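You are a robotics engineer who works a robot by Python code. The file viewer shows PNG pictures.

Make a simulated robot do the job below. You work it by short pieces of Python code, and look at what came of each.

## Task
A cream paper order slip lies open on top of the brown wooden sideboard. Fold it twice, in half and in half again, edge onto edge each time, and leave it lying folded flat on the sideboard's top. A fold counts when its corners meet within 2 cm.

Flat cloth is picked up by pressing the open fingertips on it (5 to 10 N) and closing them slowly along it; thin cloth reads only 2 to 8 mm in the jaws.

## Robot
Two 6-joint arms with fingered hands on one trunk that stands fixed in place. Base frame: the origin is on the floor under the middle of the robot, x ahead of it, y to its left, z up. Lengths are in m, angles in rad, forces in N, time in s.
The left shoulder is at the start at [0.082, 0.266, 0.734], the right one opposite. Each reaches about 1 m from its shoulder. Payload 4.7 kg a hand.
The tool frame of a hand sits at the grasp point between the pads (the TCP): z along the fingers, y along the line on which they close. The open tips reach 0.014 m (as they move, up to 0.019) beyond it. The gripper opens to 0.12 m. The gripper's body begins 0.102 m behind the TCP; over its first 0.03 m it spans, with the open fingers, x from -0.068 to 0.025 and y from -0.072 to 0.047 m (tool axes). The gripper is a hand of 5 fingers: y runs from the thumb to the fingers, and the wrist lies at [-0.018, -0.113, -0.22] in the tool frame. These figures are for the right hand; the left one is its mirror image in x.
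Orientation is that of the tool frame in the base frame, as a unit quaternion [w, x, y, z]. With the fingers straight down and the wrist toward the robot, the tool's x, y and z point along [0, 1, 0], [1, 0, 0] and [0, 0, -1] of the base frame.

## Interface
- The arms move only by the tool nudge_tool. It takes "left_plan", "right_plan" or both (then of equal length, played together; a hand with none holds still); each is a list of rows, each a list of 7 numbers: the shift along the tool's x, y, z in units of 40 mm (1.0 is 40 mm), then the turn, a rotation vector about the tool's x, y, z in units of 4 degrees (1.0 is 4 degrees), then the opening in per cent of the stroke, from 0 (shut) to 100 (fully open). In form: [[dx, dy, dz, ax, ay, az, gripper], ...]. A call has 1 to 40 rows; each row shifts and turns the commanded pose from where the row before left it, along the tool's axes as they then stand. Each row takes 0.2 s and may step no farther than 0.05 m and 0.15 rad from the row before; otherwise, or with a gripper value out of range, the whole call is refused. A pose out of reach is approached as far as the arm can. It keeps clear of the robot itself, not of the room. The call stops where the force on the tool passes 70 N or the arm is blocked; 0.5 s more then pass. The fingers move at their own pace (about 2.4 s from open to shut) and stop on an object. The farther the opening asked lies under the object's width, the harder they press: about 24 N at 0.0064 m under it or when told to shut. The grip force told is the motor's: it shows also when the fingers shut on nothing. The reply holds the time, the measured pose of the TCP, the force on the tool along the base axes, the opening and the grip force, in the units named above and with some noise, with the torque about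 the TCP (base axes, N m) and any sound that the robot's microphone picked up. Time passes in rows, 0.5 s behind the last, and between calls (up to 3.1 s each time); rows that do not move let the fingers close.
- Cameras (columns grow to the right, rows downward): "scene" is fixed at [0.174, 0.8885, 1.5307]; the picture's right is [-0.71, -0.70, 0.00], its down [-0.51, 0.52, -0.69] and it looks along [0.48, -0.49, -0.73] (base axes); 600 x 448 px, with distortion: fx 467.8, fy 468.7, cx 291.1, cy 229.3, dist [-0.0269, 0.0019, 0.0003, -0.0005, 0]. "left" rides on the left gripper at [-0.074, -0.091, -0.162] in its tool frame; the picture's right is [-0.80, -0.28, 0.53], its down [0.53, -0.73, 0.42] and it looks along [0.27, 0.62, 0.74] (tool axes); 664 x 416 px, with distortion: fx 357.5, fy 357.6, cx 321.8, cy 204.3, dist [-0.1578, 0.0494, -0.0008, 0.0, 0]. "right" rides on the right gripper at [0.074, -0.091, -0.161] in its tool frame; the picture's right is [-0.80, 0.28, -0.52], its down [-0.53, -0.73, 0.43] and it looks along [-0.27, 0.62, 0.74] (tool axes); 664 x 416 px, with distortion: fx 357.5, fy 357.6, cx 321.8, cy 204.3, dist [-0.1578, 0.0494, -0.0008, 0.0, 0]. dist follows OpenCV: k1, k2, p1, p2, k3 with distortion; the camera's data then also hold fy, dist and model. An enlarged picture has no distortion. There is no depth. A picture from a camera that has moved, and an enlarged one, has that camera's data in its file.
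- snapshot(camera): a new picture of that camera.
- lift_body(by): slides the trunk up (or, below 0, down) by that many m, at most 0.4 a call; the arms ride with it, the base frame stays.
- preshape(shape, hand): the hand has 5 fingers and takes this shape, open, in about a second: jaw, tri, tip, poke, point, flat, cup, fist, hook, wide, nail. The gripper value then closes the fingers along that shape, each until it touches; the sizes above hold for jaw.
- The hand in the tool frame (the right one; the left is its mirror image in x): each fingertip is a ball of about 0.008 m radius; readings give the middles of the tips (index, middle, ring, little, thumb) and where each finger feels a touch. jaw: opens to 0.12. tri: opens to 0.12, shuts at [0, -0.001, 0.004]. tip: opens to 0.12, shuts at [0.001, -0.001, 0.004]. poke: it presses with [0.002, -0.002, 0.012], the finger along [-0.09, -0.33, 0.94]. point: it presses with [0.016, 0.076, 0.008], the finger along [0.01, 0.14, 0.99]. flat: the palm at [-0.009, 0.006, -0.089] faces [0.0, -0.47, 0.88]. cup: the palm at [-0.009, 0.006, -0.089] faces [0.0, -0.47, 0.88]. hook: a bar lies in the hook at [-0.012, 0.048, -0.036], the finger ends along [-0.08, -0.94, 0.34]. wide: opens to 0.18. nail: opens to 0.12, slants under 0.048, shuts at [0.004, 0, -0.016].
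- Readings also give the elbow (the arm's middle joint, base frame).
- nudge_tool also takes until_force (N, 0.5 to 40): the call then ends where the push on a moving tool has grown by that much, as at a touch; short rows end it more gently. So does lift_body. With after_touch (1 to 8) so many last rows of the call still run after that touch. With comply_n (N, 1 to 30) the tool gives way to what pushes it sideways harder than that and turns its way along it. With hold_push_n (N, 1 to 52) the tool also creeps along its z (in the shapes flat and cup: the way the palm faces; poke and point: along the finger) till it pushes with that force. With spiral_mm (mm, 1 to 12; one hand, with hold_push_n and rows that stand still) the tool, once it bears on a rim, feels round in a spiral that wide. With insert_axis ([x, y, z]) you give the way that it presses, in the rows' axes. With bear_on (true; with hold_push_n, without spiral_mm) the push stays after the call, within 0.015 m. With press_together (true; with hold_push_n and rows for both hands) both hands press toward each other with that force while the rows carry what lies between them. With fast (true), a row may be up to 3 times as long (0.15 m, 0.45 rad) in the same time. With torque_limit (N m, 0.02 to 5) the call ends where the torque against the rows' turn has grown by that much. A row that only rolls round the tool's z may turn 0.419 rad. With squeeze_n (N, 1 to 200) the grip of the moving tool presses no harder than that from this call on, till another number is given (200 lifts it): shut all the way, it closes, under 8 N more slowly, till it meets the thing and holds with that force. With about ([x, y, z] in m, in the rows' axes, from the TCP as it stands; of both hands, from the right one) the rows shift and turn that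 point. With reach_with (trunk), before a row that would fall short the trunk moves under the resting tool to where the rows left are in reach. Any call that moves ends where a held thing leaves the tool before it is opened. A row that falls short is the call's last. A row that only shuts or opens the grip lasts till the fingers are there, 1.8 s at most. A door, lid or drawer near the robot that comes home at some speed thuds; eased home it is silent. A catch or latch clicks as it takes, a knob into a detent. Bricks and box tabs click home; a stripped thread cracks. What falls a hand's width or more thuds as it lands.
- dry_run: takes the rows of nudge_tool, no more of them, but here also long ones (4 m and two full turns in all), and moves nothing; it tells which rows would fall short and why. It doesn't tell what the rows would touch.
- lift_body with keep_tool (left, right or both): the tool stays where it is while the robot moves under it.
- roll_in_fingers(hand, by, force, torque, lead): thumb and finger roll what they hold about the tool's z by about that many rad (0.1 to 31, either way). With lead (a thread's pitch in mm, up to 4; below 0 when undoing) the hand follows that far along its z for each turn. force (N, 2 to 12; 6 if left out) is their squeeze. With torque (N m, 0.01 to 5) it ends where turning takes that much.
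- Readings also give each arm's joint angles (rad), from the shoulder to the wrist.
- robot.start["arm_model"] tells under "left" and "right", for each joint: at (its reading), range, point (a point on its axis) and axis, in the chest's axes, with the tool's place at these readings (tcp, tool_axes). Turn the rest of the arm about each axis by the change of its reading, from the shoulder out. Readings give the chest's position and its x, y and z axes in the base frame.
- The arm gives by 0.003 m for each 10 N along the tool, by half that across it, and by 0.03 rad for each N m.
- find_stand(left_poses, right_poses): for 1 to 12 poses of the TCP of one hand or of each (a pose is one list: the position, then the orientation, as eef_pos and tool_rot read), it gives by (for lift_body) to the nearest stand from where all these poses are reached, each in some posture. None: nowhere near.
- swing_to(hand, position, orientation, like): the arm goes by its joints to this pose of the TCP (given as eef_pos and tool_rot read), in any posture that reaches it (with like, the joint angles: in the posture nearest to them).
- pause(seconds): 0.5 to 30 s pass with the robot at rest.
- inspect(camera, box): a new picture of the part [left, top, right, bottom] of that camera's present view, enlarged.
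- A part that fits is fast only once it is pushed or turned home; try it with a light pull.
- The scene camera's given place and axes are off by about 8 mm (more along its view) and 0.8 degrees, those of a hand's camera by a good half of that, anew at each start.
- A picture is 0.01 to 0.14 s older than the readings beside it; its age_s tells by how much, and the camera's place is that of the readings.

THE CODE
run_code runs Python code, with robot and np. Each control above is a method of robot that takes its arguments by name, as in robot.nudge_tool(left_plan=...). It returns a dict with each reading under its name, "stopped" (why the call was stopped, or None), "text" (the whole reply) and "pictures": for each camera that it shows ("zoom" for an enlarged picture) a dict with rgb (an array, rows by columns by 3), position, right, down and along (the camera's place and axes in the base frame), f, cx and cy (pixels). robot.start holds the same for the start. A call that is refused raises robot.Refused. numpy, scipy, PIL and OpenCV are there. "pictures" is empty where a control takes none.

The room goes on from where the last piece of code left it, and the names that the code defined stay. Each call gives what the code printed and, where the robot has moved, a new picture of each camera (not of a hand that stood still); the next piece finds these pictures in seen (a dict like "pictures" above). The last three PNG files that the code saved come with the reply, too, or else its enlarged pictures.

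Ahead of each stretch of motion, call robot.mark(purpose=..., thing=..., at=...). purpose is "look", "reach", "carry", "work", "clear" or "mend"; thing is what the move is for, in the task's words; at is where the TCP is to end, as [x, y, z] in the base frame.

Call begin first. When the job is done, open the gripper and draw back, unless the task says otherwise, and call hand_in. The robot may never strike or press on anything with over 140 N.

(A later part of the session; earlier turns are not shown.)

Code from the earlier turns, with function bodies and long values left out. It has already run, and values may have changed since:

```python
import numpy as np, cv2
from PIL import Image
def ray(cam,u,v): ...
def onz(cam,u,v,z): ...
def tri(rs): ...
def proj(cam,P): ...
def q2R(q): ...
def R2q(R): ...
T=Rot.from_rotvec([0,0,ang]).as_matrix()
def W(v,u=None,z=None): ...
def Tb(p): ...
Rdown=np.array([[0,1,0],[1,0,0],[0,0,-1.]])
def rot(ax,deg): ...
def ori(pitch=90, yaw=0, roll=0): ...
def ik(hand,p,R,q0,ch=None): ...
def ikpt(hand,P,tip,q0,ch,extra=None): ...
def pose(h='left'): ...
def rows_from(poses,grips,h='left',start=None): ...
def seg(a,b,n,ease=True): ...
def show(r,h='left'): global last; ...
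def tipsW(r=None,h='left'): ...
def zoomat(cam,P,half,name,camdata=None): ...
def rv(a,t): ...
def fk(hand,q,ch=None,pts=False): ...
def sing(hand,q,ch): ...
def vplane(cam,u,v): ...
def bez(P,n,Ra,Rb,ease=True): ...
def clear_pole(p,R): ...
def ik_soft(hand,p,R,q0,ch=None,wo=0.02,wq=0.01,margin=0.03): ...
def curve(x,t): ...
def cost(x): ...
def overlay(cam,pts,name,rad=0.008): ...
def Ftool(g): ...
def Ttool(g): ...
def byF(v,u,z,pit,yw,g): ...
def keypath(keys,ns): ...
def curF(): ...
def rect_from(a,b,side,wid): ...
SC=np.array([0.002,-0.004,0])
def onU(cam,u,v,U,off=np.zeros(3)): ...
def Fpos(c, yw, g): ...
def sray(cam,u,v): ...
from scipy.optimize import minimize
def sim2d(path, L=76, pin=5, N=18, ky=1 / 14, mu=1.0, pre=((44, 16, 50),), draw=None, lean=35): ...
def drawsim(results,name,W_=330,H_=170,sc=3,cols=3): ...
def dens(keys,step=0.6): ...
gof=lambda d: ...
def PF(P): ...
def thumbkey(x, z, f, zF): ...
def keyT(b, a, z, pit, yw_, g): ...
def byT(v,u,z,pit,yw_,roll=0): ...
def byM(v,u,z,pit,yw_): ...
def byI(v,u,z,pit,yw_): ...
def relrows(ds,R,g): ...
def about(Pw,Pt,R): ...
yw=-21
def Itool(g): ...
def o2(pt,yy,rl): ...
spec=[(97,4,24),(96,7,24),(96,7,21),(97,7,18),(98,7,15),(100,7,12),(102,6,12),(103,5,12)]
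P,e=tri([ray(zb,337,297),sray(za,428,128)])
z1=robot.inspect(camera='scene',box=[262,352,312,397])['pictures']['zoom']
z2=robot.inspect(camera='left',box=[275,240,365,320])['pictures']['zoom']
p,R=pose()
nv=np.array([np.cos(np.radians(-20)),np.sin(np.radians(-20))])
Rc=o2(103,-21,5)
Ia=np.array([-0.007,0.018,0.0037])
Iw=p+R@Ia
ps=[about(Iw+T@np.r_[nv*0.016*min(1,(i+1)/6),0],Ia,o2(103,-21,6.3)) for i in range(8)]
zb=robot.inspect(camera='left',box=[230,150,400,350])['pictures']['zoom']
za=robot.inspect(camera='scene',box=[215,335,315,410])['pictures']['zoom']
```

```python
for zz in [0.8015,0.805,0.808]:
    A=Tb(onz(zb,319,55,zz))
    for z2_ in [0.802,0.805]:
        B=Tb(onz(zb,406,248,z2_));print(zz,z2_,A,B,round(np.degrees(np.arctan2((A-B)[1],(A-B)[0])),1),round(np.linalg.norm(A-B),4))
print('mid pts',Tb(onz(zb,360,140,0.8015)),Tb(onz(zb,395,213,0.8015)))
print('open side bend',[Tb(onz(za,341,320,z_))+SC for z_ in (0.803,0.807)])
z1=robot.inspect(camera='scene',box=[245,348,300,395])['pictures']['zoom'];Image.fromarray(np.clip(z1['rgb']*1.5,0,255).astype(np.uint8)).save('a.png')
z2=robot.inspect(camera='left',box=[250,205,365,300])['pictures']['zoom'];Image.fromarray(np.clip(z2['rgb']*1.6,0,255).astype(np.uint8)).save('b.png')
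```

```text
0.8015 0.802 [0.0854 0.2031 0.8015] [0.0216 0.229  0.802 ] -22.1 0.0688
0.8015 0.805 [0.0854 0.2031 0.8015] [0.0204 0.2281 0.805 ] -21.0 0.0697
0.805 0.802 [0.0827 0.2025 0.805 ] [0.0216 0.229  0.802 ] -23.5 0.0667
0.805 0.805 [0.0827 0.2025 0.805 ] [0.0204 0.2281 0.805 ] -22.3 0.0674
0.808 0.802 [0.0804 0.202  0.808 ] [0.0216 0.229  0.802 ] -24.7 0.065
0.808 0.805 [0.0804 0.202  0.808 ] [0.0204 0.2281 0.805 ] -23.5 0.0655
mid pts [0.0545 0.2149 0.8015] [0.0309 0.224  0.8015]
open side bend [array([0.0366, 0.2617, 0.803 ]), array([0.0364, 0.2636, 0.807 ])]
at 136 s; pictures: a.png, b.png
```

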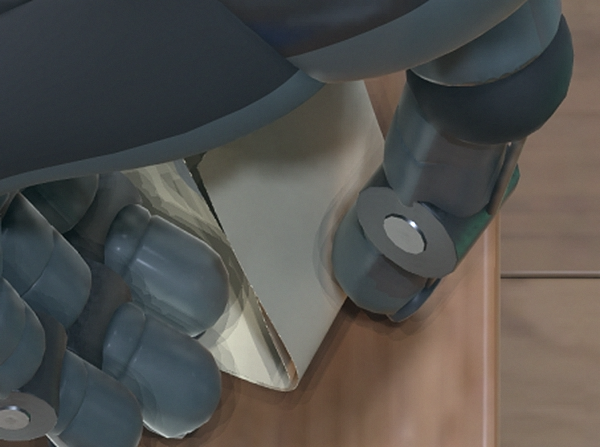

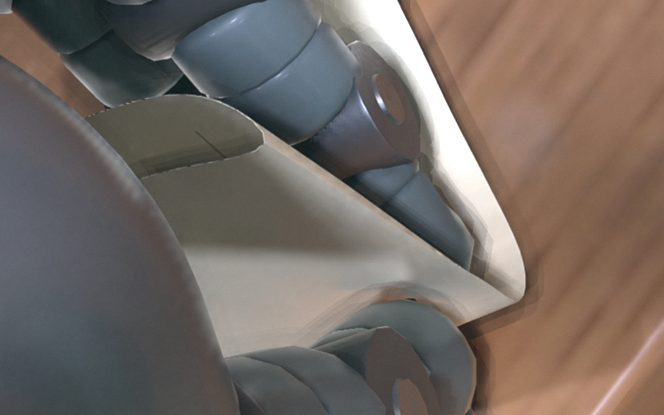

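```python
yw=-22;nv=np.array([np.cos(np.radians(yw)),np.sin(np.radians(yw))]);ev=np.array([-nv[1],nv[0]])
fe=np.array([0.0827,0.2025])+0.019*ev
p,R=pose();Rc=o2(103,-21,6.3);t0=Tb(p)
f=fe-0.017*nv;pe,Re=byF(f[0],f[1],0.831,90,yw,45);te=Tb(pe);print(t0,te)
keys=[[*t0,103,-21,6.3],[t0[0]-0.002,t0[1]+0.001,t0[2]+0.002,102,-21,6],[t0[0]+0.001,t0[1],t0[2]+0.013,97,-21.5,3],[*te,90,yw,0]]
K=keypath(keys,[3,3,3]);ps=[(W(k[:3]),o2(*k[3:])) for k in K]
gs=[20,26,30,34,38,42,45,45,45]
robot.mark(purpose='reach',thing='order slip, far end of the strip',at=[float(v) for v in pe])
show(robot.nudge_tool(left_plan=rows_from(ps,gs,start=(p,Rc)),squeeze_n=10))
show(robot.pause(seconds=0.5))
print([Tb(t) for t in tipsW()])
zb=robot.inspect(camera='left',box=[230,170,420,370])['pictures']['zoom'];Image.fromarray(zb['rgb']).save('b.png')
za=robot.inspect(camera='scene',box=[215,335,315,410])['pictures']['zoom'];Image.fromarray(np.clip(za['rgb']*1.5,0,255).astype(np.uint8)).save('a.png')
```

```text
[0.028  0.2386 0.8163] [0.0403 0.2369 0.836 ]
t 138.2 stop None | tcp [0.0411 0.2389 0.8326] z [-0.0047  0.0031 -1.    ] y [ 0.9261 -0.3772 -0.0056]
  F [ 0.4985 -0.3486 -0.9   ] M [ 0.0216 -0.0351  0.01  ] gap 0.0518 grip 0.2 q [-0.321, 1.349, 0.0, 1.927, 0.78, -0.878, 0.873]
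  tips [[-0.0081, 0.0351, 0.0051], [0.0136, 0.0349, 0.0047], [0.0331, 0.0358, -0.0004], [0.0509, 0.038, -0.0137], [0.0001, -0.0356, 0.0037]]
  > left joints allow a turn about the tool's z of: [2.269, -1.222]
t 138.7 stop None | tcp [0.0413 0.2386 0.8325] z [-0.0043  0.0011 -1.    ] y [ 0.9261 -0.3772 -0.0044]
  F [ 1.1971  0.5069 -0.2   ] M [-0.0141 -0.0001 -0.05  ] gap 0.0518 grip 0.0 q [-0.321, 1.349, 0.0, 1.927, 0.78, -0.876, 0.874]
  tips [[-0.0081, 0.0351, 0.0051], [0.0136, 0.0349, 0.0047], [0.0331, 0.0358, -0.0004], [0.0509, 0.038, -0.0137], [0.0001, -0.0356, 0.0037]]
  > left_mean force: [0.36, -0.12, 0.35]
  > right_mean force: [0.01, -0.01, -0.04]
[array([0.0707, 0.2179, 0.8272]), array([0.0787, 0.2381, 0.8276]), array([0.0869, 0.2558, 0.8327]), array([0.0957, 0.2714, 0.846 ]), array([0.0083, 0.2522, 0.829 ])]
at 139 s; pictures: scene, left, b.png, a.png
```

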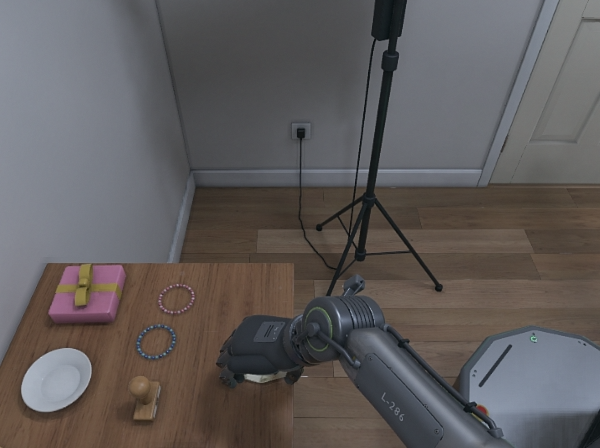

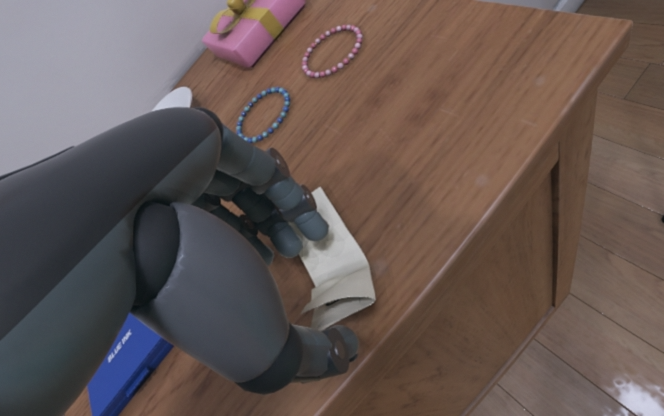

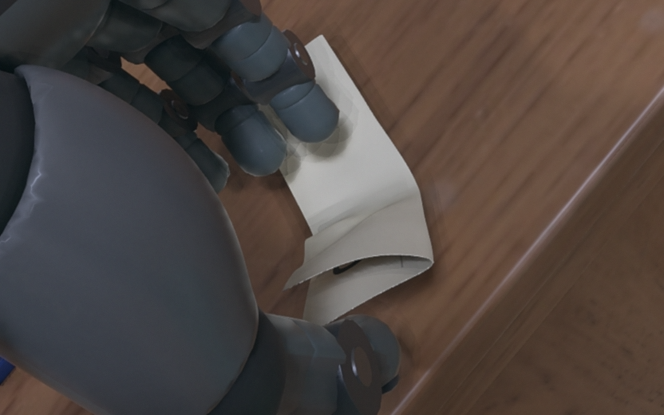

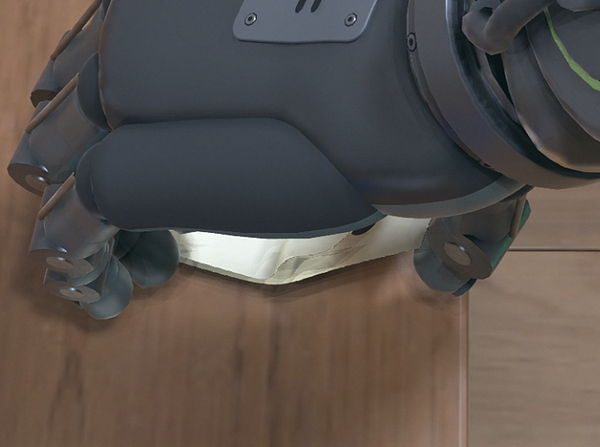

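```python
for zz in [0.8015,0.805,0.809]:
    A=Tb(onz(zb,322,35,zz));B=Tb(onz(zb,416,186,0.802));print(zz,A,B,round(np.degrees(np.arctan2((A-B)[1],(A-B)[0])),1),round(np.linalg.norm(A-B),4))
print('crease pts',Tb(onz(zb,365,105,0.802)),Tb(onz(zb,400,160,0.8015)),'open bend',Tb(onz(zb,311,237,0.803)),Tb(onz(za,275,285,0.802))+SC,'open edge',Tb(onz(za,178,262,0.802))+SC)
for zz in [0.83,0.84,0.845,0.85,0.855]:
    C=Tb(onz(zb,433,264,zz));print(zz,C,round(np.linalg.norm(C-B),4),Tb(onz(zb,303,318,zz)),Tb(onz(zb,285,289,zz)))
print('scene outer edge',[Tb(onz(za,415,250,z_))+SC for z_ in (0.83,0.84)])
```

```text
0.8015 [0.1168 0.1988 0.8015] [0.0431 0.2174 0.802 ] -14.1 0.0761
0.805 [0.1134 0.1989 0.805 ] [0.0431 0.2174 0.802 ] -14.7 0.0728
0.809 [0.1095 0.1991 0.809 ] [0.0431 0.2174 0.802 ] -15.4 0.0693
crease pts [0.0789 0.2085 0.802 ] [0.054  0.2147 0.8015] open bend [0.0604 0.2528 0.803 ] [0.0552 0.2513 0.802 ] open edge [0.0824 0.2448 0.802 ]
0.83 [0.0085 0.2271 0.83  ] 0.0456 [0.0271 0.2621 0.83  ] [0.0374 0.2612 0.83  ]
0.84 [0.0036 0.2258 0.84  ] 0.0554 [0.0211 0.2587 0.84  ] [0.0307 0.2578 0.84  ]
0.845 [0.0011 0.2251 0.845 ] 0.0606 [0.0181 0.2569 0.845 ] [0.0274 0.2561 0.845 ]
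0.85 [-0.0013  0.2244  0.85  ] 0.0657 [0.0151 0.2552 0.85  ] [0.0241 0.2544 0.85  ]
0.855 [-0.0037  0.2237  0.855 ] 0.071 [0.0121 0.2535 0.855 ] [0.0208 0.2527 0.855 ]
scene outer edge [array([0.0162, 0.2544, 0.83  ]), array([0.016 , 0.2593, 0.84  ])]
at 139 s; pictures: none, as the robot has not moved
```

```python
import inspect as _i
def sim2(path,L=127,pin=18,N=20,ky=1/14,mu=1.0,pre=((66,12,50),),lean_t=16,lean_f=25):
    h=(L-pin)/N; s=pin+h*np.arange(N);tp=np.zeros(N)
    for c,w,a in pre:
        m=np.clip((w/2-np.abs(s-c))/h+0.5,0,1); tp+=m/m.sum()*np.radians(a)
    th=np.cumsum(tp);anchor=None;out=[];kc=2.0/100
    pts=lambda th:np.vstack([[0,0],np.cumsum(h*np.c_[np.cos(th),np.sin(th)],0)])
    M=np.zeros((2*N+1,N+1))
    for j in range(2*N+1): M[j,j//2]+=.5;M[j,(j+1)//2]+=.5
    for (tx,tz) in path:
        C=np.array([tx,tz]);pit=np.arctan2(tz-8,tx);at=np.pi/2-np.radians(lean_t)+pit; af=np.pi/2+np.radians(lean_f)+pit
        caps=[(np.array([0,8.]),np.array([np.cos(af),np.sin(af)]),45,7.9),(C,np.array([np.cos(at),np.sin(at)]),70,9.5)]
        def cont(Q,c):
            t=np.clip((Q-c[0])@c[1],0,c[2]);d=Q-c[0]-t[:,None]*c[1];n=np.linalg.norm(d,axis=1)+1e-9
            return np.maximum(c[3]-n,0),d/n[:,None]
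        def E(th):
            b=np.diff(np.r_[0,th])-tp;e=.5*np.sum(b*b)/h;g=(b-np.r_[b[1:],0])/h
            Q=M@pts(th);G=np.zeros_like(Q);z=np.minimum(Q[:,1],0);e+=.5*kc*np.sum(z*z);G[:,1]+=kc*z
            for c in caps:
                p,n=cont(Q,c);e+=.5*kc*np.sum(p*p);G-=kc*p[:,None]*n
            if anchor is not None:
                j,off,tn,fm,pit0=anchor;dp=pit-pit0
                o2_=np.array([off[0]*np.cos(dp)-off[1]*np.sin(dp),off[0]*np.sin(dp)+off[1]*np.cos(dp)])
                u=(Q[j]-C-o2_)@tn;r=np.sqrt(u*u+0.01);e+=fm*r;G[j]+=fm*u/r*tn
            GP=M.T@G;S=np.cumsum(GP[::-1],0)[::-1][1:]
            return e,g+h*(-np.sin(th)*S[:,0]+np.cos(th)*S[:,1])
        th=minimize(E,th,jac=True,method='BFGS',options=dict(gtol=1e-7,maxiter=200)).x
        b=np.diff(np.r_[0,th])-tp;tp+=np.sign(b)*np.maximum(np.abs(b)-ky*h,0)
        Q=M@pts(th);p,n=cont(Q,caps[1])
        anchor=None
        if p.sum()>0:
            j=int(np.argmax(p));anchor=(j,Q[j]-C,np.array([-n[j,1],n[j,0]]),mu*kc*p.sum(),pit)
        out.append((pts(th),C,caps))
    return out,tp,s
res=[]
for nm,keys in dict(G=[(94,18),(70,26),(50,28),(39,23),(41,11)],H=[(94,22),(70,33),(50,33),(34,25),(38,11)],I=[(94,22),(70,33),(48,33),(28,22),(30,11)]).items():
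    for mu in [0.4,0.8,1.2]:
        out,tp,s=sim2(dens(keys,0.8),mu=mu);res.append((f'{nm} mu{mu} set{np.degrees(tp.sum()):.0f} at{(s*np.maximum(tp,0)**2).sum()/(np.maximum(tp,0)**2).sum():.0f}',out))
drawsim(res,'a.png',W_=360,H_=230,sc=2.8)
```

```text
at 139 s; pictures: a.png
```

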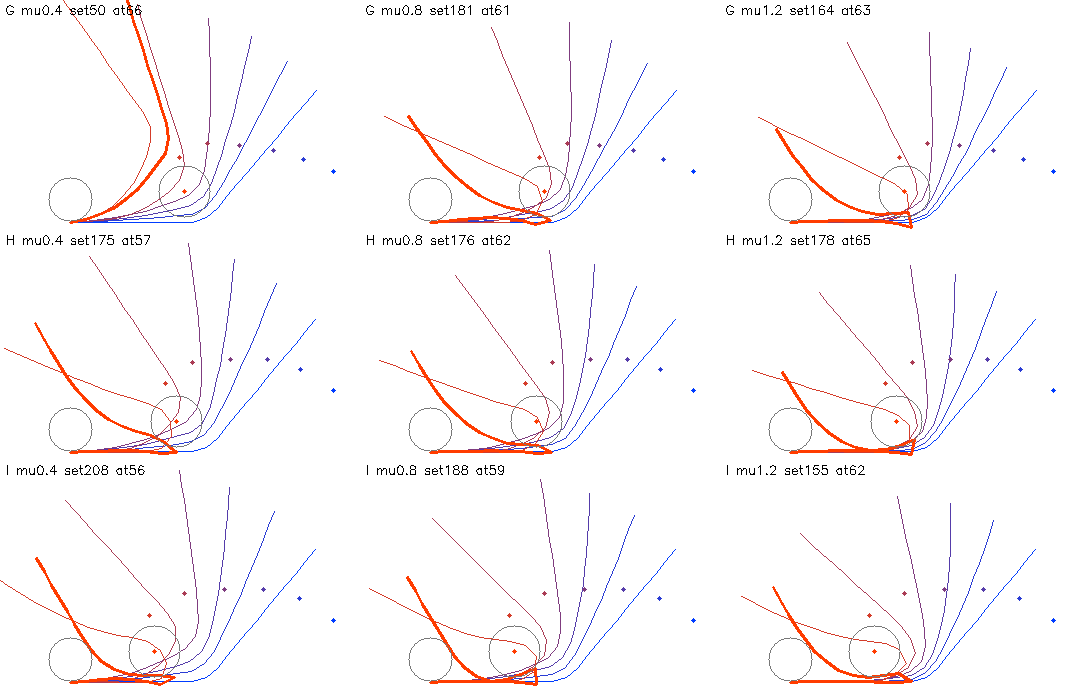

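```python
yw=-15.5;nv=np.array([np.cos(np.radians(yw)),np.sin(np.radians(yw))]);ev=np.array([-nv[1],nv[0]])
bend=np.array([0.0495,0.2347]);fe=bend+0.067*nv;f=bend+0.056*nv+0.001*ev
k0=curF();k0[5]=45
k1=thumbkey(103,22,f,0.828);k2=thumbkey(103,22,f,0.816);k3=thumbkey(103,22,f,0.8055);g1=k1[5];print(k1)
K=keypath([k0,k1,k2],[5,2])
robot.mark(purpose='reach',thing='order slip, far end of the strip',at=[float(v) for v in byF(*k3)[0]])
show(robot.nudge_tool(left_plan=rows_from([byF(*k) for k in K],K[:,5]),squeeze_n=3))
zb=zoomat('left',W(0.07,0.225,0.81),140,'c.png')
k0=curF();k0[5]=g1;K=keypath([k0,k3],[4])
show(robot.nudge_tool(left_plan=rows_from([byF(*k) for k in K],K[:,5]),until_force=3))
print(curF(),[PF(Tb(t)) for t in tipsW()])
zb=zoomat('left',W(0.07,0.225,0.81),140,'b.png')
za=zoomat('scene',W(0.06,0.235,0.81),55,'a.png')
```

```text
[np.float64(0.10373054375576114), np.float64(0.22069828139282624), 0.828, np.float64(96.64527821027443), -15.5, np.float64(71.41389420174924)]
t 140.5 stop None | tcp [0.0538 0.2316 0.8275] z [-0.1095  0.0304 -0.9935] y [ 0.9582 -0.2624 -0.1137]
  F [0.1414 0.0014 0.2   ] M [-0.0069 -0.0213 -0.01  ] gap 0.0856 grip 0.1 q [-0.171, 1.264, 0.0, 1.85, 0.848, -1.108, 0.833]
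  tips [[-0.0065, 0.0511, 0.0053], [0.0128, 0.051, 0.0049], [0.0326, 0.0525, -0.0004], [0.0503, 0.0517, -0.0153], [-0.0007, -0.0517, 0.0038]]
  > left joints allow a turn about the tool's z of: [2.094, -1.047]
t 142.3 stop stopped in row 4 (left hand): the force on the tool changed by as much as was asked; the commanded pose now lies on the row's line, as far along as the tool got | tcp [0.0545 0.2301 0.8198] z [-0.1072  0.0289 -0.9938] y [ 0.959  -0.2609 -0.111 ]
  F [0.14   0.1428 1.7   ] M [ 0.0004 -0.0424  0.01  ] gap 0.0853 grip 0.1 q [-0.164, 1.237, 0.0, 1.84, 0.829, -1.112, 0.819]
  tips [[-0.0065, 0.0511, 0.0053], [0.0128, 0.051, 0.0049], [0.0326, 0.0525, -0.0004], [0.0516, 0.0524, -0.0161], [-0.0007, -0.0517, 0.0038]]
  > left joints allow a turn about the tool's z of: [2.094, -1.047]
  > stopped in row 4 (left hand): the force on the tool changed by as much as was asked; the commanded pose now lies on the row's line, as far along as the tool got
[np.float64(0.10366879380692606), np.float64(0.21988091340120677), np.float64(0.8091685637037229), np.float64(96.37289710750794), np.float64(-15.217464153140657), 71.08333333333333] [array([10.7335, -9.3038,  8.3624]), array([10.8837,  9.9958,  8.766 ]), array([ 8.9023, 29.8072, 13.8615]), array([ 7.3528, 48.8191, 29.4705]), array([112.7592,  -4.0034,  21.2623])]
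at 142 s; pictures: scene, left, c.png, b.png, a.png
```

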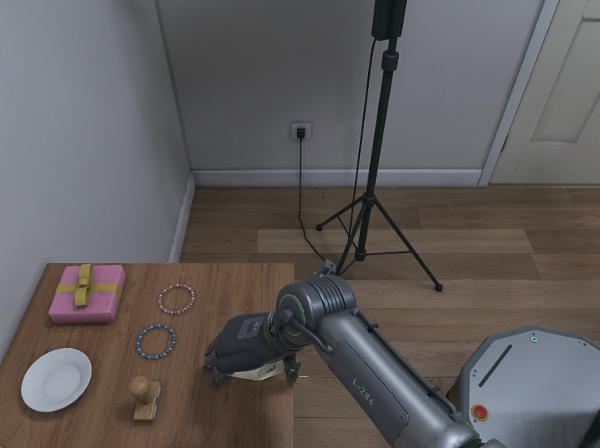

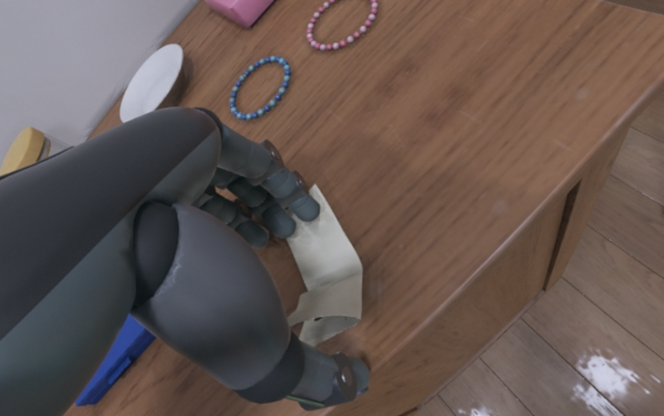

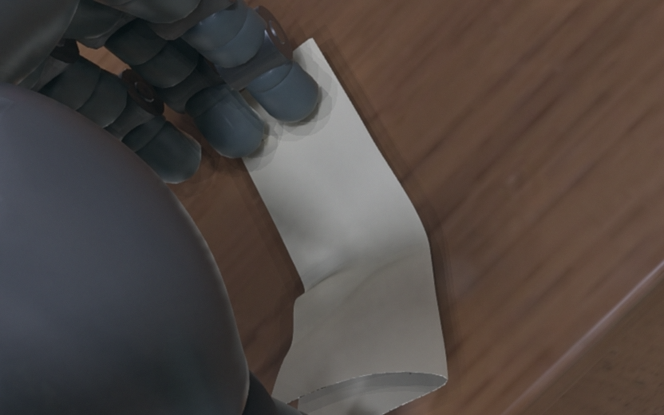

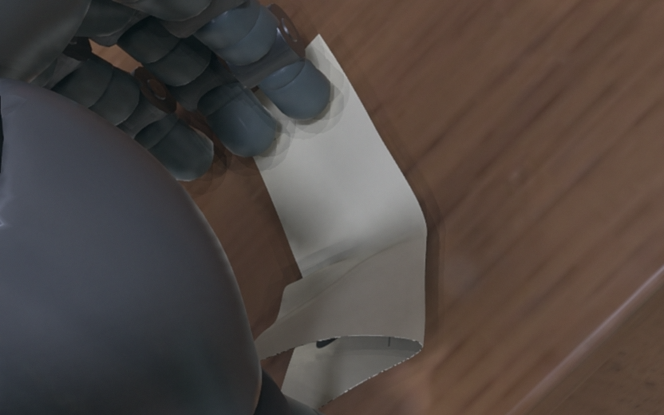

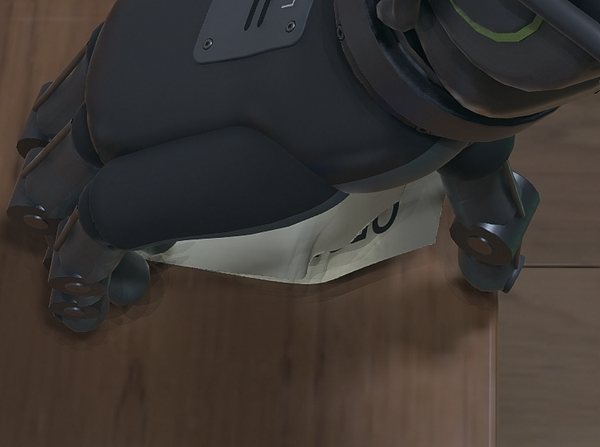

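```python
print('far',PF(Tb(onz(zb,319,34,0.802))),'kink',PF(Tb(onz(zb,425,222,0.802))),PF(Tb(onz(zb,425,222,0.805))),'open bend',PF(Tb(onz(zb,302,278,0.803))),PF(Tb(onz(za,322,283,0.802))+SC))
print('tip',[PF(Tb(onz(zb,423,346,z_))) for z_ in (0.84,0.845)],'outer corner',[PF(Tb(onz(za,436,243,z_))+SC) for z_ in (0.825,0.835)])
k0=curF();k0[5]=g1;zF=k0[2]-0.001
pts_=[(103,22),(103,22),(96,25),(89,28),(82,31),(75,33),(68,34),(61,34),(55,33),(55,33)]
K=np.array([thumbkey(x,z,f,zF) for x,z in pts_]);print(K[:,3],K[:,5])
rows=rows_from([byF(*k) for k in K],K[:,5]);dr=robot.dry_run(left_plan=rows)['text'];print(dr[:60]);assert dr.startswith('every')
robot.mark(purpose='work',thing='order slip, second fold',at=[float(v) for v in byF(*K[-1])[0]])
show(robot.nudge_tool(left_plan=rows,hold_push_n=4,squeeze_n=3))
print([PF(Tb(t)) for t in tipsW()])
zb=zoomat('left',W(0.075,0.225,0.815),130,'b.png')
za=zoomat('scene',W(0.07,0.235,0.81),55,'a.png')
```

```text
far [ -9.8552 -15.9662   1.5   ] kink [ 59.1138 -22.0803   1.5   ] [ 60.291  -22.9623   4.5   ] open bend [55.843  15.6272  2.5   ] [64.8618 12.6957  1.5   ]
tip [array([ 95.7318, -22.5788,  39.5   ]), array([ 96.9774, -24.4012,  44.5   ])] outer corner [array([98.0279,  1.6805, 24.5   ]), array([99.5788,  6.3952, 34.5   ])]
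[ 96.6453  96.6453  98.8807 101.4337 104.3646 107.049  109.44   111.4768
 112.6938 112.6938] [71.4139 71.4139 65.9707 60.6683 55.5386 50.3729 45.0925 39.6263 34.6795
 34.6795]
every row is in reach
left fingertips at the last pose, as n
t 144.9 stop None | tcp [0.0798 0.2247 0.8234] z [-0.3687  0.1025 -0.9239] y [ 0.8898 -0.2489 -0.3826]
  F [ 0.3556 -0.2086  3.5   ] M [-0.0197 -0.1487  0.    ] gap 0.0428 grip 3.3 q [0.11, 1.143, 0.0, 1.543, 1.018, -1.44, 0.511]
  tips [[-0.0067, 0.0256, 0.0037], [0.0142, 0.0289, 0.0037], [0.0323, 0.0249, -0.0001], [0.0509, 0.0268, -0.0147], [-0.0003, -0.0303, 0.0027]]
  > left joints allow a turn about the tool's z of: [1.571, -0.873]
[array([12.8951, -8.3166,  9.6899]), array([ 9.8053, 12.5766,  8.4157]), array([12.0114, 30.6838, 13.4471]), array([ 4.6331, 49.2764, 26.1987]), array([64.1459, -1.8038, 31.9993])]
at 145 s; pictures: scene, left, b.png, a.png
```

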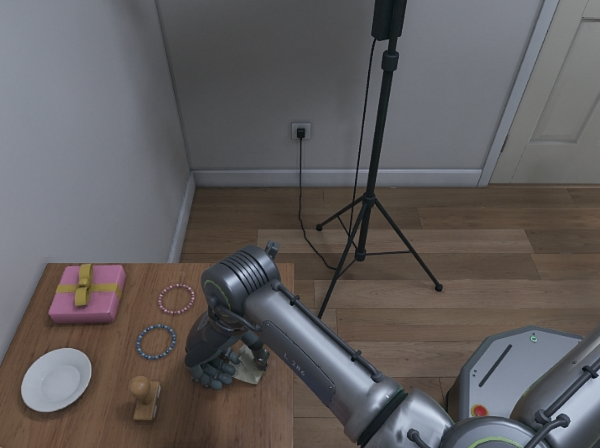

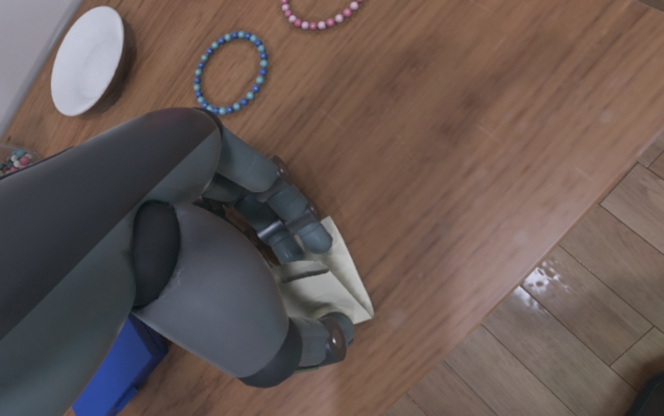

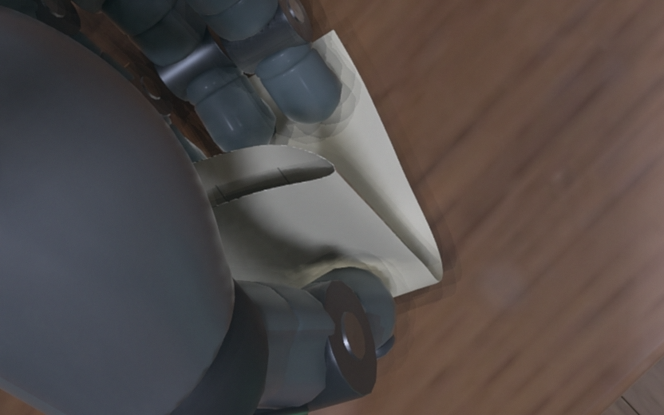

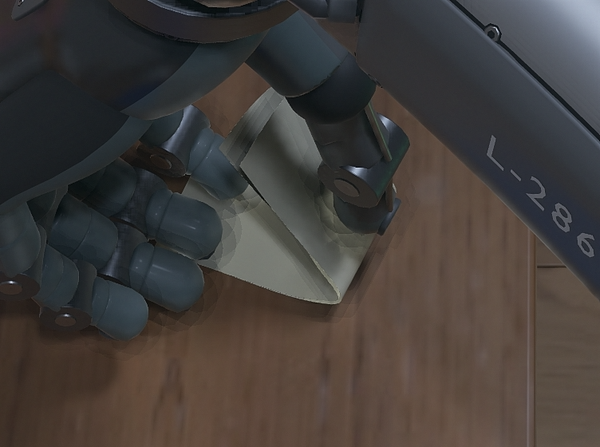

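```python
print('far',PF(Tb(onz(zb,333,30,0.802))),PF(Tb(onz(zb,333,30,0.806))),'crease pt',PF(Tb(onz(zb,410,195,0.802))))
for z_ in (0.803,0.807):
    print(z_,'fold hand',PF(Tb(onz(zb,441,280,z_))),PF(Tb(onz(zb,397,297,z_))),'fold scene',PF(Tb(onz(za,339,303,z_))+SC),PF(Tb(onz(za,376,236,z_))+SC),'open edge',PF(Tb(onz(za,200,263,0.802))+SC))
P,e=tri([ray(zb,335,170),sray(za,272,88)]);print('tip crease',PF(Tb(P)),e)
print('tip open',[PF(Tb(onz(za,238,166,z_))+SC) for z_ in (0.85,0.857)])
```

```text
far [  2.1351 -18.5872   1.5   ] [  3.2393 -19.7341   5.5   ] crease pt [ 47.3909 -15.5181   1.5   ]
0.803 fold hand [ 67.8234 -12.5039   2.5   ] [66.5379 -0.768   2.5   ] fold scene [60.9718 20.9057  2.5   ] [64.985  -2.6794  2.5   ] open edge [15.827  19.8975  1.5   ]
0.807 fold hand [ 67.6457 -13.7756   6.5   ] [66.3853 -2.2698  6.5   ] fold scene [61.7771 22.6289  6.5   ] [65.7682 -0.8266  6.5   ] open edge [15.827  19.8975  1.5   ]
tip crease [ 34.1909 -18.0289  49.2222] [np.float64(0.0048249885622796435), np.float64(0.004824988562279582)]
tip open [array([28.3967,  9.2406, 49.5   ]), array([30.2382, 12.5843, 56.5   ])]
at 145 s; pictures: none, as the robot has not moved
```

```python
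p,R=pose();F0=Tb(p+R@Ftool(34.7));Rc=ori(112.69,yw);zc_=F0[2]
pts_=[(51,31),(47,28.5),(44,25),(44,22),(44,22)]
K=np.array([thumbkey(x,z,F0[:2],zc_+0.0002*i) for i,(x,z) in enumerate(pts_)]);K[2:,5]=K[3,5];print(K[:,3],K[:,5])
show(robot.nudge_tool(left_plan=rows_from([byF(*k) for k in K],K[:,5],start=(W(F0)-Rc@Ftool(34.7),Rc)),hold_push_n=4,squeeze_n=3))
gk=K[-1,5];pk=K[-1,3]
print([PF(Tb(t)) for t in tipsW()])
zb=zoomat('left',W(0.075,0.225,0.812),110,'b.png')
za=zoomat('scene',W(0.07,0.235,0.81),45,'a.png')
```

```text
[112.3801 111.4854 108.8247 105.2551 105.2551] [30.9619 27.0916 23.0058 23.0058 23.0058]
t 146.8 stop None | tcp [0.0852 0.2219 0.8187] z [-0.2586  0.0704 -0.9634] y [ 0.9275 -0.2608 -0.268 ]
  F [0.4214 0.287  1.9   ] M [ 0.0073 -0.0211  0.03  ] gap 0.0269 grip 1.4 q [0.035, 1.161, 0.0, 1.621, 0.962, -1.304, 0.579]
  tips [[-0.0074, 0.0181, 0.0036], [0.0126, 0.0207, 0.0039], [0.0323, 0.0161, -0.0002], [0.0504, 0.018, -0.014], [-0.0009, -0.0218, 0.0026]]
  > left joints allow a turn about the tool's z of: [1.92, -0.873]
[array([ 12.7204, -10.263 ,   9.8964]), array([10.2368,  9.7276,  8.8673]), array([13.5113, 29.4485, 14.0077]), array([ 7.9285, 47.5597, 26.7544]), array([50.873 , -3.625 , 21.5401])]
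at 147 s; pictures: scene, left, b.png, a.png
```

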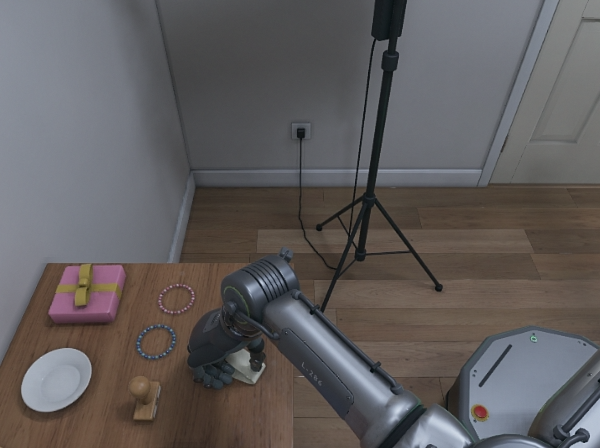

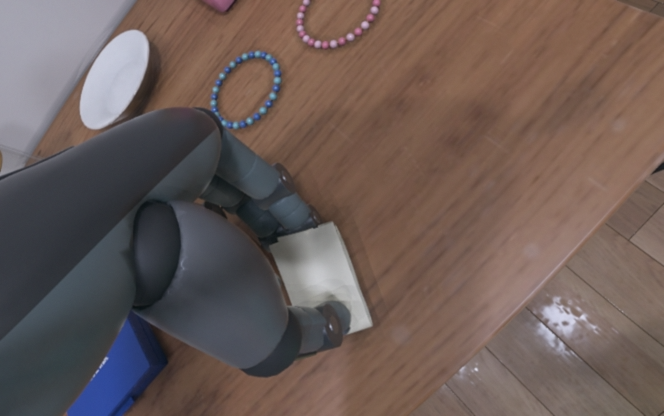

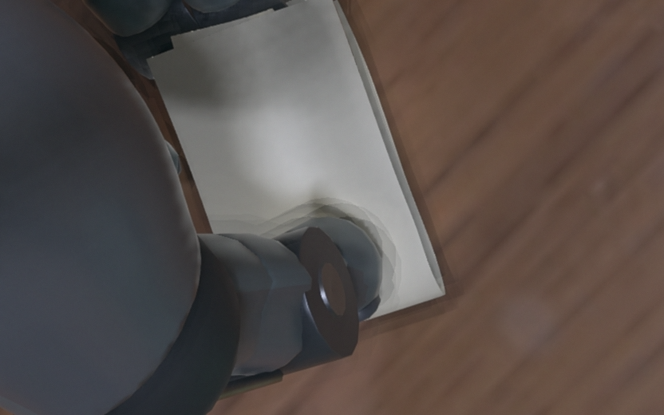

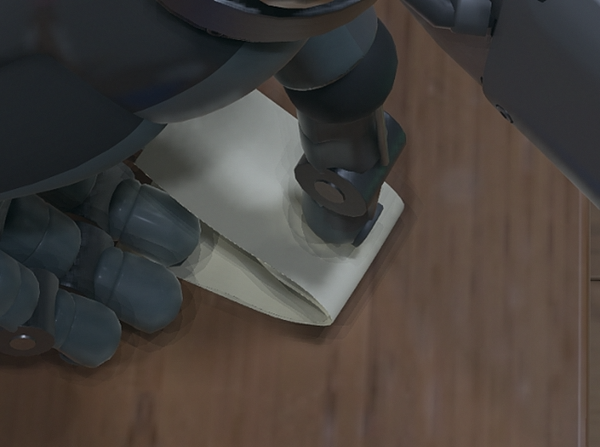

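```python
z1=robot.inspect(camera='left',box=[255,200,385,340])['pictures']['zoom'];Image.fromarray(np.clip(z1['rgb']*1.3,0,255).astype(np.uint8)).save('b.png')
P,e=tri([ray(zb,147,58),sray(za,135,163)]);print('tip open corner',PF(Tb(P)),e)
P,e=tri([ray(zb,445,294),sray(za,404,206)]);print('fold crease side',PF(Tb(P)),e)
print('fold',PF(Tb(onz(zb,445,294,0.804))),PF(Tb(onz(zb,370,318,0.804))),PF(Tb(onz(za,404,206,0.804))+SC),PF(Tb(onz(za,331,324,0.803))+SC))
print('base crease edge',[PF(Tb(onz(zb,*p,0.8015))) for p in [(340,0),(385,120),(420,220)]],'base open edge',[PF(Tb(onz(za,*p,0.8015))+SC) for p in [(183,280),(290,320)]])
for z_ in (0.822,0.826,0.83):
    print(z_,'tip crease',PF(Tb(onz(seen['left'],330,222,z_))),'tip open',PF(Tb(onz(zb,147,58,z_))),PF(Tb(onz(za,135,163,z_))+SC))
```

```text
tip open corner [ 4.12    9.9585 35.2305] [np.float64(0.00018013588265883038), np.float64(0.00018013588265890402)]
fold crease side [ 64.6325 -12.3981   3.1838] [np.float64(0.00011742896185748978), np.float64(0.00011742896185756124)]
fold [ 64.5344 -12.4772   3.5   ] [62.0417  3.4275  3.5   ] [ 64.8121 -12.2613   3.5   ] [56.9953 21.9977  2.5   ]
base crease edge [array([  2.4194, -19.6814,   1.    ]), array([ 29.6127, -16.5985,   1.    ]), array([ 50.1841, -13.7795,   1.    ])] base open edge [array([17.4515, 20.5133,  1.    ]), array([46.6057, 23.1334,  1.    ])]
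0.822 tip crease [  6.3705 -22.9008  21.5   ] tip open [-2.0958 17.2285 21.5   ] [ 0.2916  3.6026 21.5   ]
0.826 tip crease [  7.9328 -24.1071  25.5   ] tip open [-0.3417 15.1127 25.5   ] [ 1.4609  5.4696 25.5   ]
0.83 tip crease [  9.4951 -25.3134  29.5   ] tip open [ 1.4125 12.997  29.5   ] [ 2.6303  7.3366 29.5   ]
at 147 s; pictures: b.png
```

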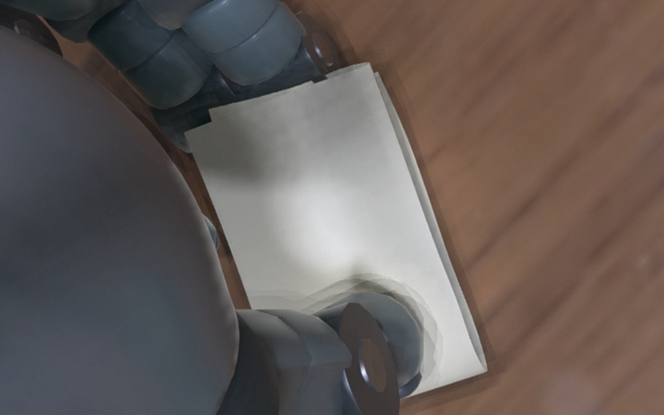

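```python
p,R=pose();Fa=np.array([0.003,0.0195,0.0038]);Fw=p+R@Fa;Rc=ori(pk,yw)
g2=26.5
spec=[(102,0.0205,g2),(98,0.022,g2),(94,0.023,g2),(91,0.023,g2),(89,0.023,g2),(88.5,0.023,g2),(88.5,0.023,g2),(88.5,0.023,g2)]
ps=[about(Fw,np.array([0.003,y_,0.0042]),ori(pt,yw)) for pt,y_,_ in spec]
show(robot.nudge_tool(left_plan=rows_from(ps,[g2]*len(ps),start=about(Fw,Fa,Rc)),hold_push_n=6,squeeze_n=3))
print([PF(Tb(t)) for t in tipsW()])
zb=zoomat('left',W(0.075,0.225,0.812),110,'b.png')
za=zoomat('scene',W(0.07,0.235,0.81),45,'a.png')
```

```text
t 148.5 stop None | tcp [0.0773 0.2237 0.8145] z [ 0.0175 -0.0036 -0.9998] y [ 0.9627 -0.2701  0.0179]
  F [-0.6427  0.6301  4.9   ] M [ 0.0416  0.0853 -0.03  ] gap 0.0324 grip 3.3 q [-0.171, 1.194, 0.0, 1.824, 0.691, -1.012, 0.84]
  tips [[-0.0069, 0.0234, 0.0041], [0.0126, 0.0239, 0.0043], [0.0319, 0.02, -0.0003], [0.0519, 0.0224, -0.0142], [-0.0002, -0.022, 0.0031]]
  > left_mean force: [-0.62, -0.5, 4.6]
  > right_mean force: [-0.06, 0.13, -0.26]
  > left joints allow a turn about the tool's z of: [2.269, -1.222]
[array([ 13.8415, -10.187 ,  10.3097]), array([13.2797,  9.3116, 10.1433]), array([17.2035, 28.6177, 14.6974]), array([14.9923, 48.5935, 28.6633]), array([59.2319, -3.3515, 10.5075])]
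at 149 s; pictures: scene, left, b.png, a.png
```

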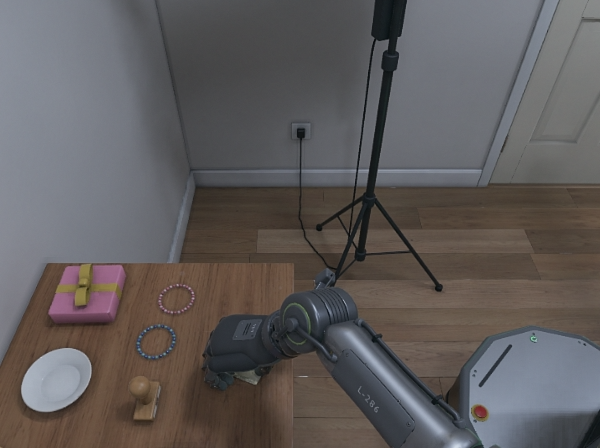

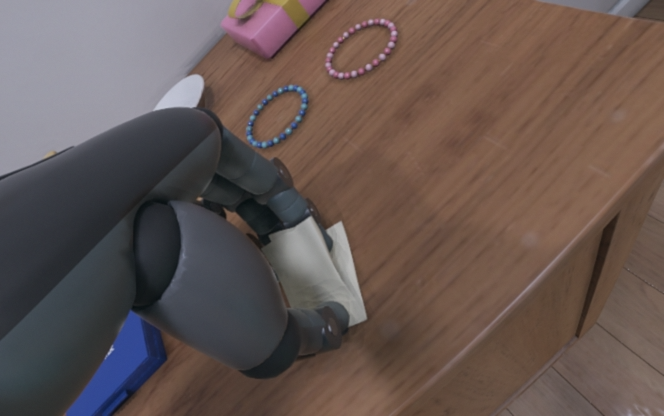

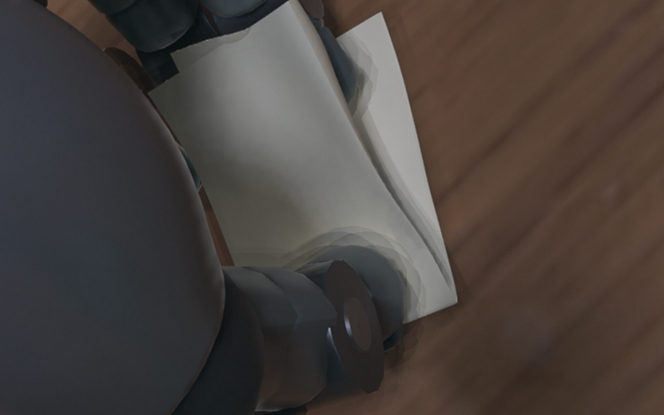

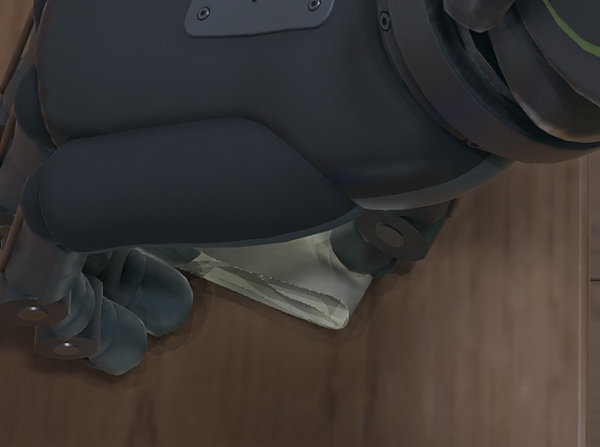

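```python
print('fold',PF(Tb(onz(zb,457,301,0.802))),PF(Tb(onz(zb,405,322,0.802))),PF(Tb(onz(za,345,327,0.803))+SC),'far',PF(Tb(onz(zb,382,12,0.802))))
p,R=pose();Rc=ori(88.5,yw);Tw=p+R@np.array([0.0,-0.022,0.0035])-[0,0,0.001]
gs=[26.5,26.5,32,38,44,50,55,55];gn=[20.2,20.2,27,35,42,49,55,55];pits=[86,84,84,84,84.5,85,85.5,85.5]
ps=[about(Tw,Ttool(g_),ori(pt,yw)) for g_,pt in zip(gn,pits)]
show(robot.nudge_tool(left_plan=rows_from(ps,gs,start=about(Tw+[0,0,0.001],Ttool(20.2),Rc)),hold_push_n=8,squeeze_n=3))
print([PF(Tb(t)) for t in tipsW()])
zb=zoomat('left',W(0.08,0.225,0.808),110,'b.png')
za=zoomat('scene',W(0.07,0.235,0.81),45,'a.png')
```

```text
fold [ 64.3892 -15.3466   1.5   ] [63.2468 -4.4952  1.5   ] [60.5612 21.7919  2.5   ] far [  1.0843 -22.9706   1.5   ]
t 150.7 stop None | tcp [0.0994 0.2185 0.8182] z [ 0.0681 -0.0149 -0.9976] y [ 0.9605 -0.2696  0.0696]
  F [1.97   1.0095 7.8   ] M [ 0.1315  0.2912 -0.04  ] gap 0.067 grip 0.1 q [-0.141, 1.169, 0.0, 1.791, 0.646, -0.984, 0.827]
  tips [[-0.0074, 0.0419, 0.0049], [0.0132, 0.0411, 0.0049], [0.033, 0.0418, 0.0005], [0.0514, 0.0448, -0.0136], [-0.0004, -0.0442, 0.0029]]
  > left_touch: [-, -, -, -, [-0.0041, -0.0501, 0.0134]]
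  > left joints allow a turn about the tool's z of: [2.443, -1.396]
[array([-27.5152,  -9.7922,  15.6989]), array([-26.776 ,  10.81  ,  15.7264]), array([-27.2246,  30.5908,  20.2444]), array([-29.2882,  48.9271,  34.5932]), array([58.4948, -2.5301, 11.7285])]
at 151 s; pictures: scene, left, b.png, a.png
```

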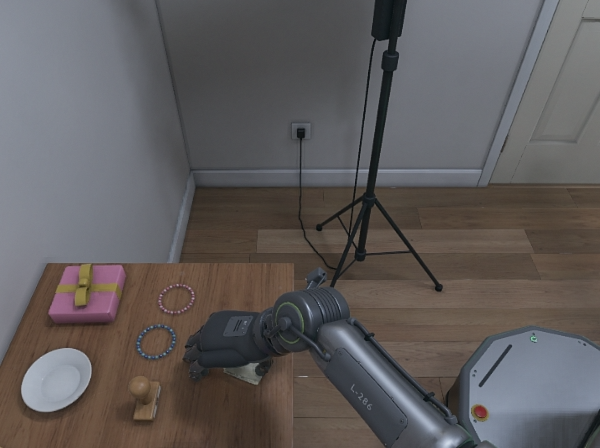

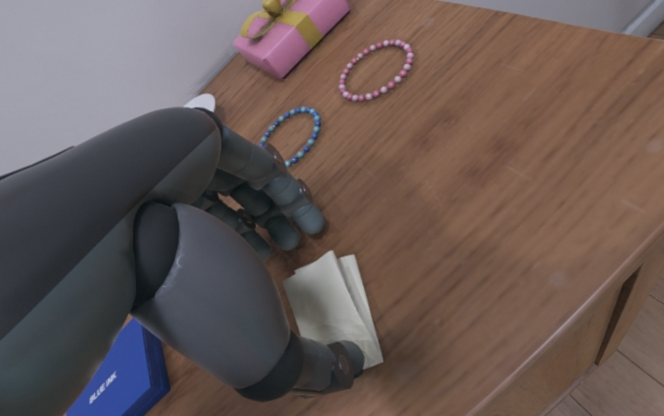

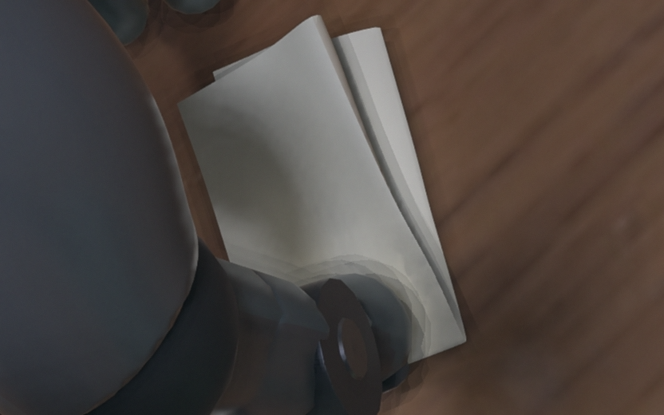

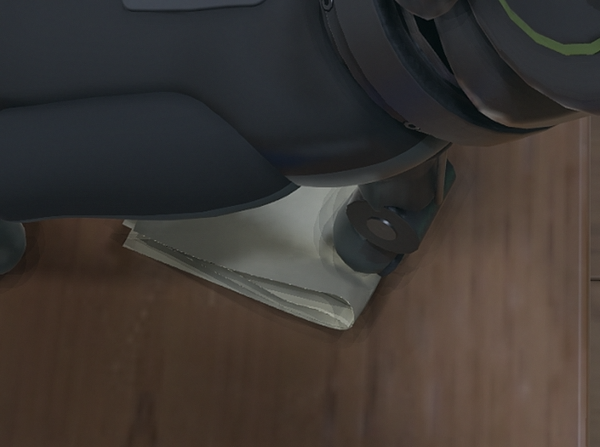

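```python
def atP(b,a): return fe-b/1000*nv+a/1000*ev
p,R=pose();Rc=ori(85.5,yw);F0=Tb(p+Rc@Ftool(55));y4=yw-5.5
a1,a2=atP(-24,0),atP(5,1);a3=atP(58,3)
keys=[[*F0,85.5,yw,55],[a1[0],a1[1],0.850,88,yw,55],[a2[0],a2[1],0.880,92,yw-2,42],[a3[0],a3[1],0.872,96,y4,24]]
K=keypath(keys,[4,3,4])
robot.mark(purpose='reach',thing='order slip, second crease',at=[float(v) for v in byF(a3[0],a3[1],0.81,96,y4,24)[0]])
show(robot.nudge_tool(left_plan=rows_from([byF(*k) for k in K],K[:,5],start=(p,Rc)),squeeze_n=3))
show(robot.pause(seconds=0.5))
print([PF(Tb(t)) for t in tipsW()])
zb=zoomat('left',W(0.08,0.225,0.815),100,'b.png')
za=zoomat('scene',W(0.08,0.23,0.815),45,'a.png')
```

```text
t 154.0 stop None | tcp [0.0378 0.2412 0.8763] z [-0.0989  0.0421 -0.9942] y [ 0.9257 -0.3626 -0.1074]
  F [0.21   0.2142 0.6   ] M [0.007  0.0071 0.01  ] gap 0.03 grip 0.1 q [-0.312, 1.504, 0.0, 1.93, 0.995, -0.918, 0.871]
  tips [[-0.0074, 0.0227, 0.0046], [0.0124, 0.0229, 0.0047], [0.0336, 0.0226, 0.0006], [0.0513, 0.0265, -0.0138], [0.0, -0.0239, 0.0029]]
  > left joints allow a turn about the tool's z of: [2.094, -1.047]
t 154.5 stop None | tcp [0.0378 0.2411 0.8763] z [-0.0989  0.0421 -0.9942] y [ 0.9257 -0.3626 -0.1074]
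  F [-0.133  -0.8499  0.2   ] M [ 0.0143 -0.014  -0.01  ] gap 0.03 grip 0.1 q [-0.312, 1.504, 0.0, 1.93, 0.995, -0.918, 0.871]
  tips [[-0.0074, 0.0227, 0.0046], [0.0124, 0.0229, 0.0047], [0.0336, 0.0226, 0.0006], [0.0513, 0.0265, -0.0138], [0.0, -0.0239, 0.0029]]
  > left_mean force: [-0.03, 0.26, -0.39]
  > right_mean force: [-0.27, 0.19, 0.03]
[array([58.8037, -6.5908, 68.7647]), array([56.5782, 13.085 , 68.7063]), array([54.2556, 34.1447, 72.8818]), array([47.0425, 51.1485, 86.8353]), array([103.9466,   5.4996,  75.4842])]
at 154 s; pictures: scene, left, b.png, a.png
```

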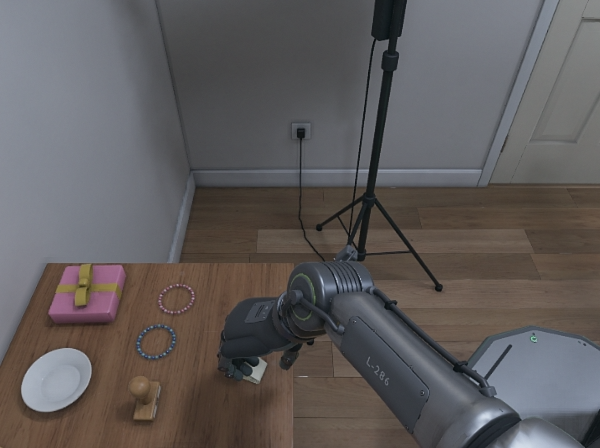

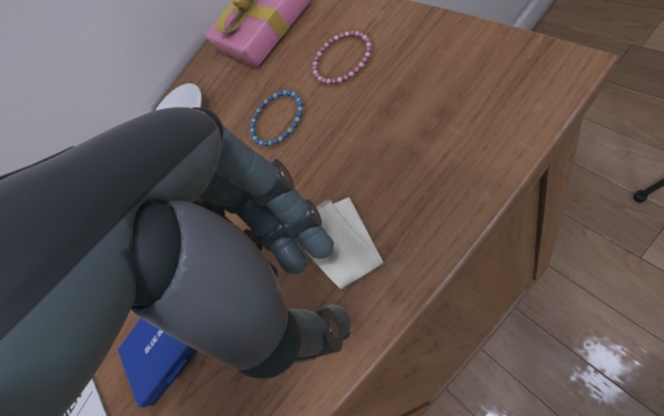

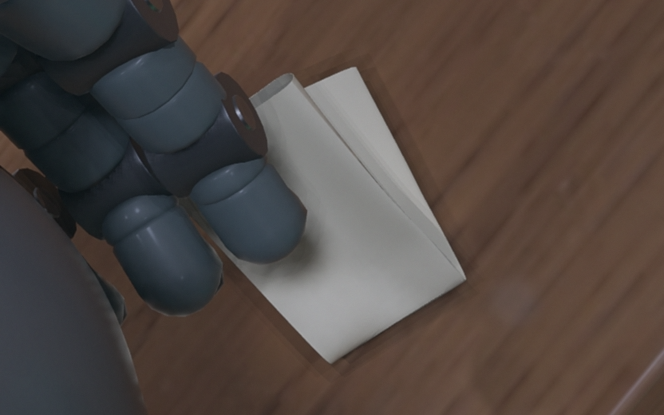

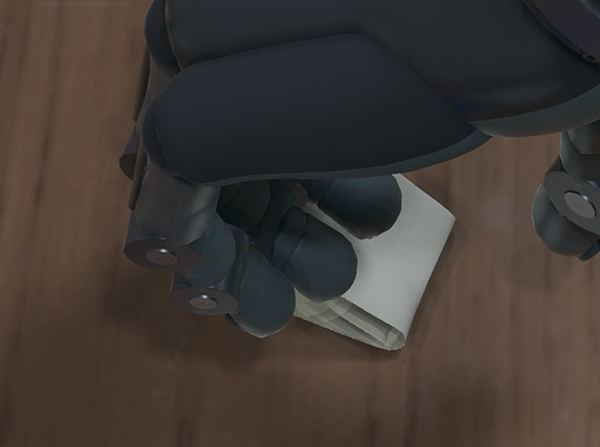

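```python
for nm,a,b in [('fold crease side',(466,279),(455,218)),('fold open side',(331,363),(404,343))]:
    P,e=tri([ray(zb,*a),sray(za,*b)]);print(nm,PF(Tb(P)),e,PF(Tb(onz(zb,*a,0.803))))
print('far',[PF(Tb(onz(zb,356,67,z_))) for z_ in (0.802,0.807)])
print('tip',[PF(Tb(onz(zb,292,74,z_))) for z_ in (0.825,0.83,0.835,0.84)])
```

```text
fold crease side [ 65.5558 -17.2733   3.2598] [np.float64(0.0006635638849154681), np.float64(0.0006635638849153778)] [ 64.5702 -17.2701   2.5   ]
fold open side [64.3364 19.3184  6.3619] [np.float64(0.0006088041036028489), np.float64(0.0006088041036029474)] [62.1395 20.5618  2.5   ]
far [array([  0.5317, -22.2966,   1.5   ]), array([  3.8042, -23.1399,   6.5   ])]
tip [array([  5.8587, -12.1862,  24.5   ]), array([  9.3503, -13.3446,  29.5   ]), array([ 12.8419, -14.5031,  34.5   ]), array([ 16.3335, -15.6615,  39.5   ])]
at 154 s; pictures: none, as the robot has not moved
```

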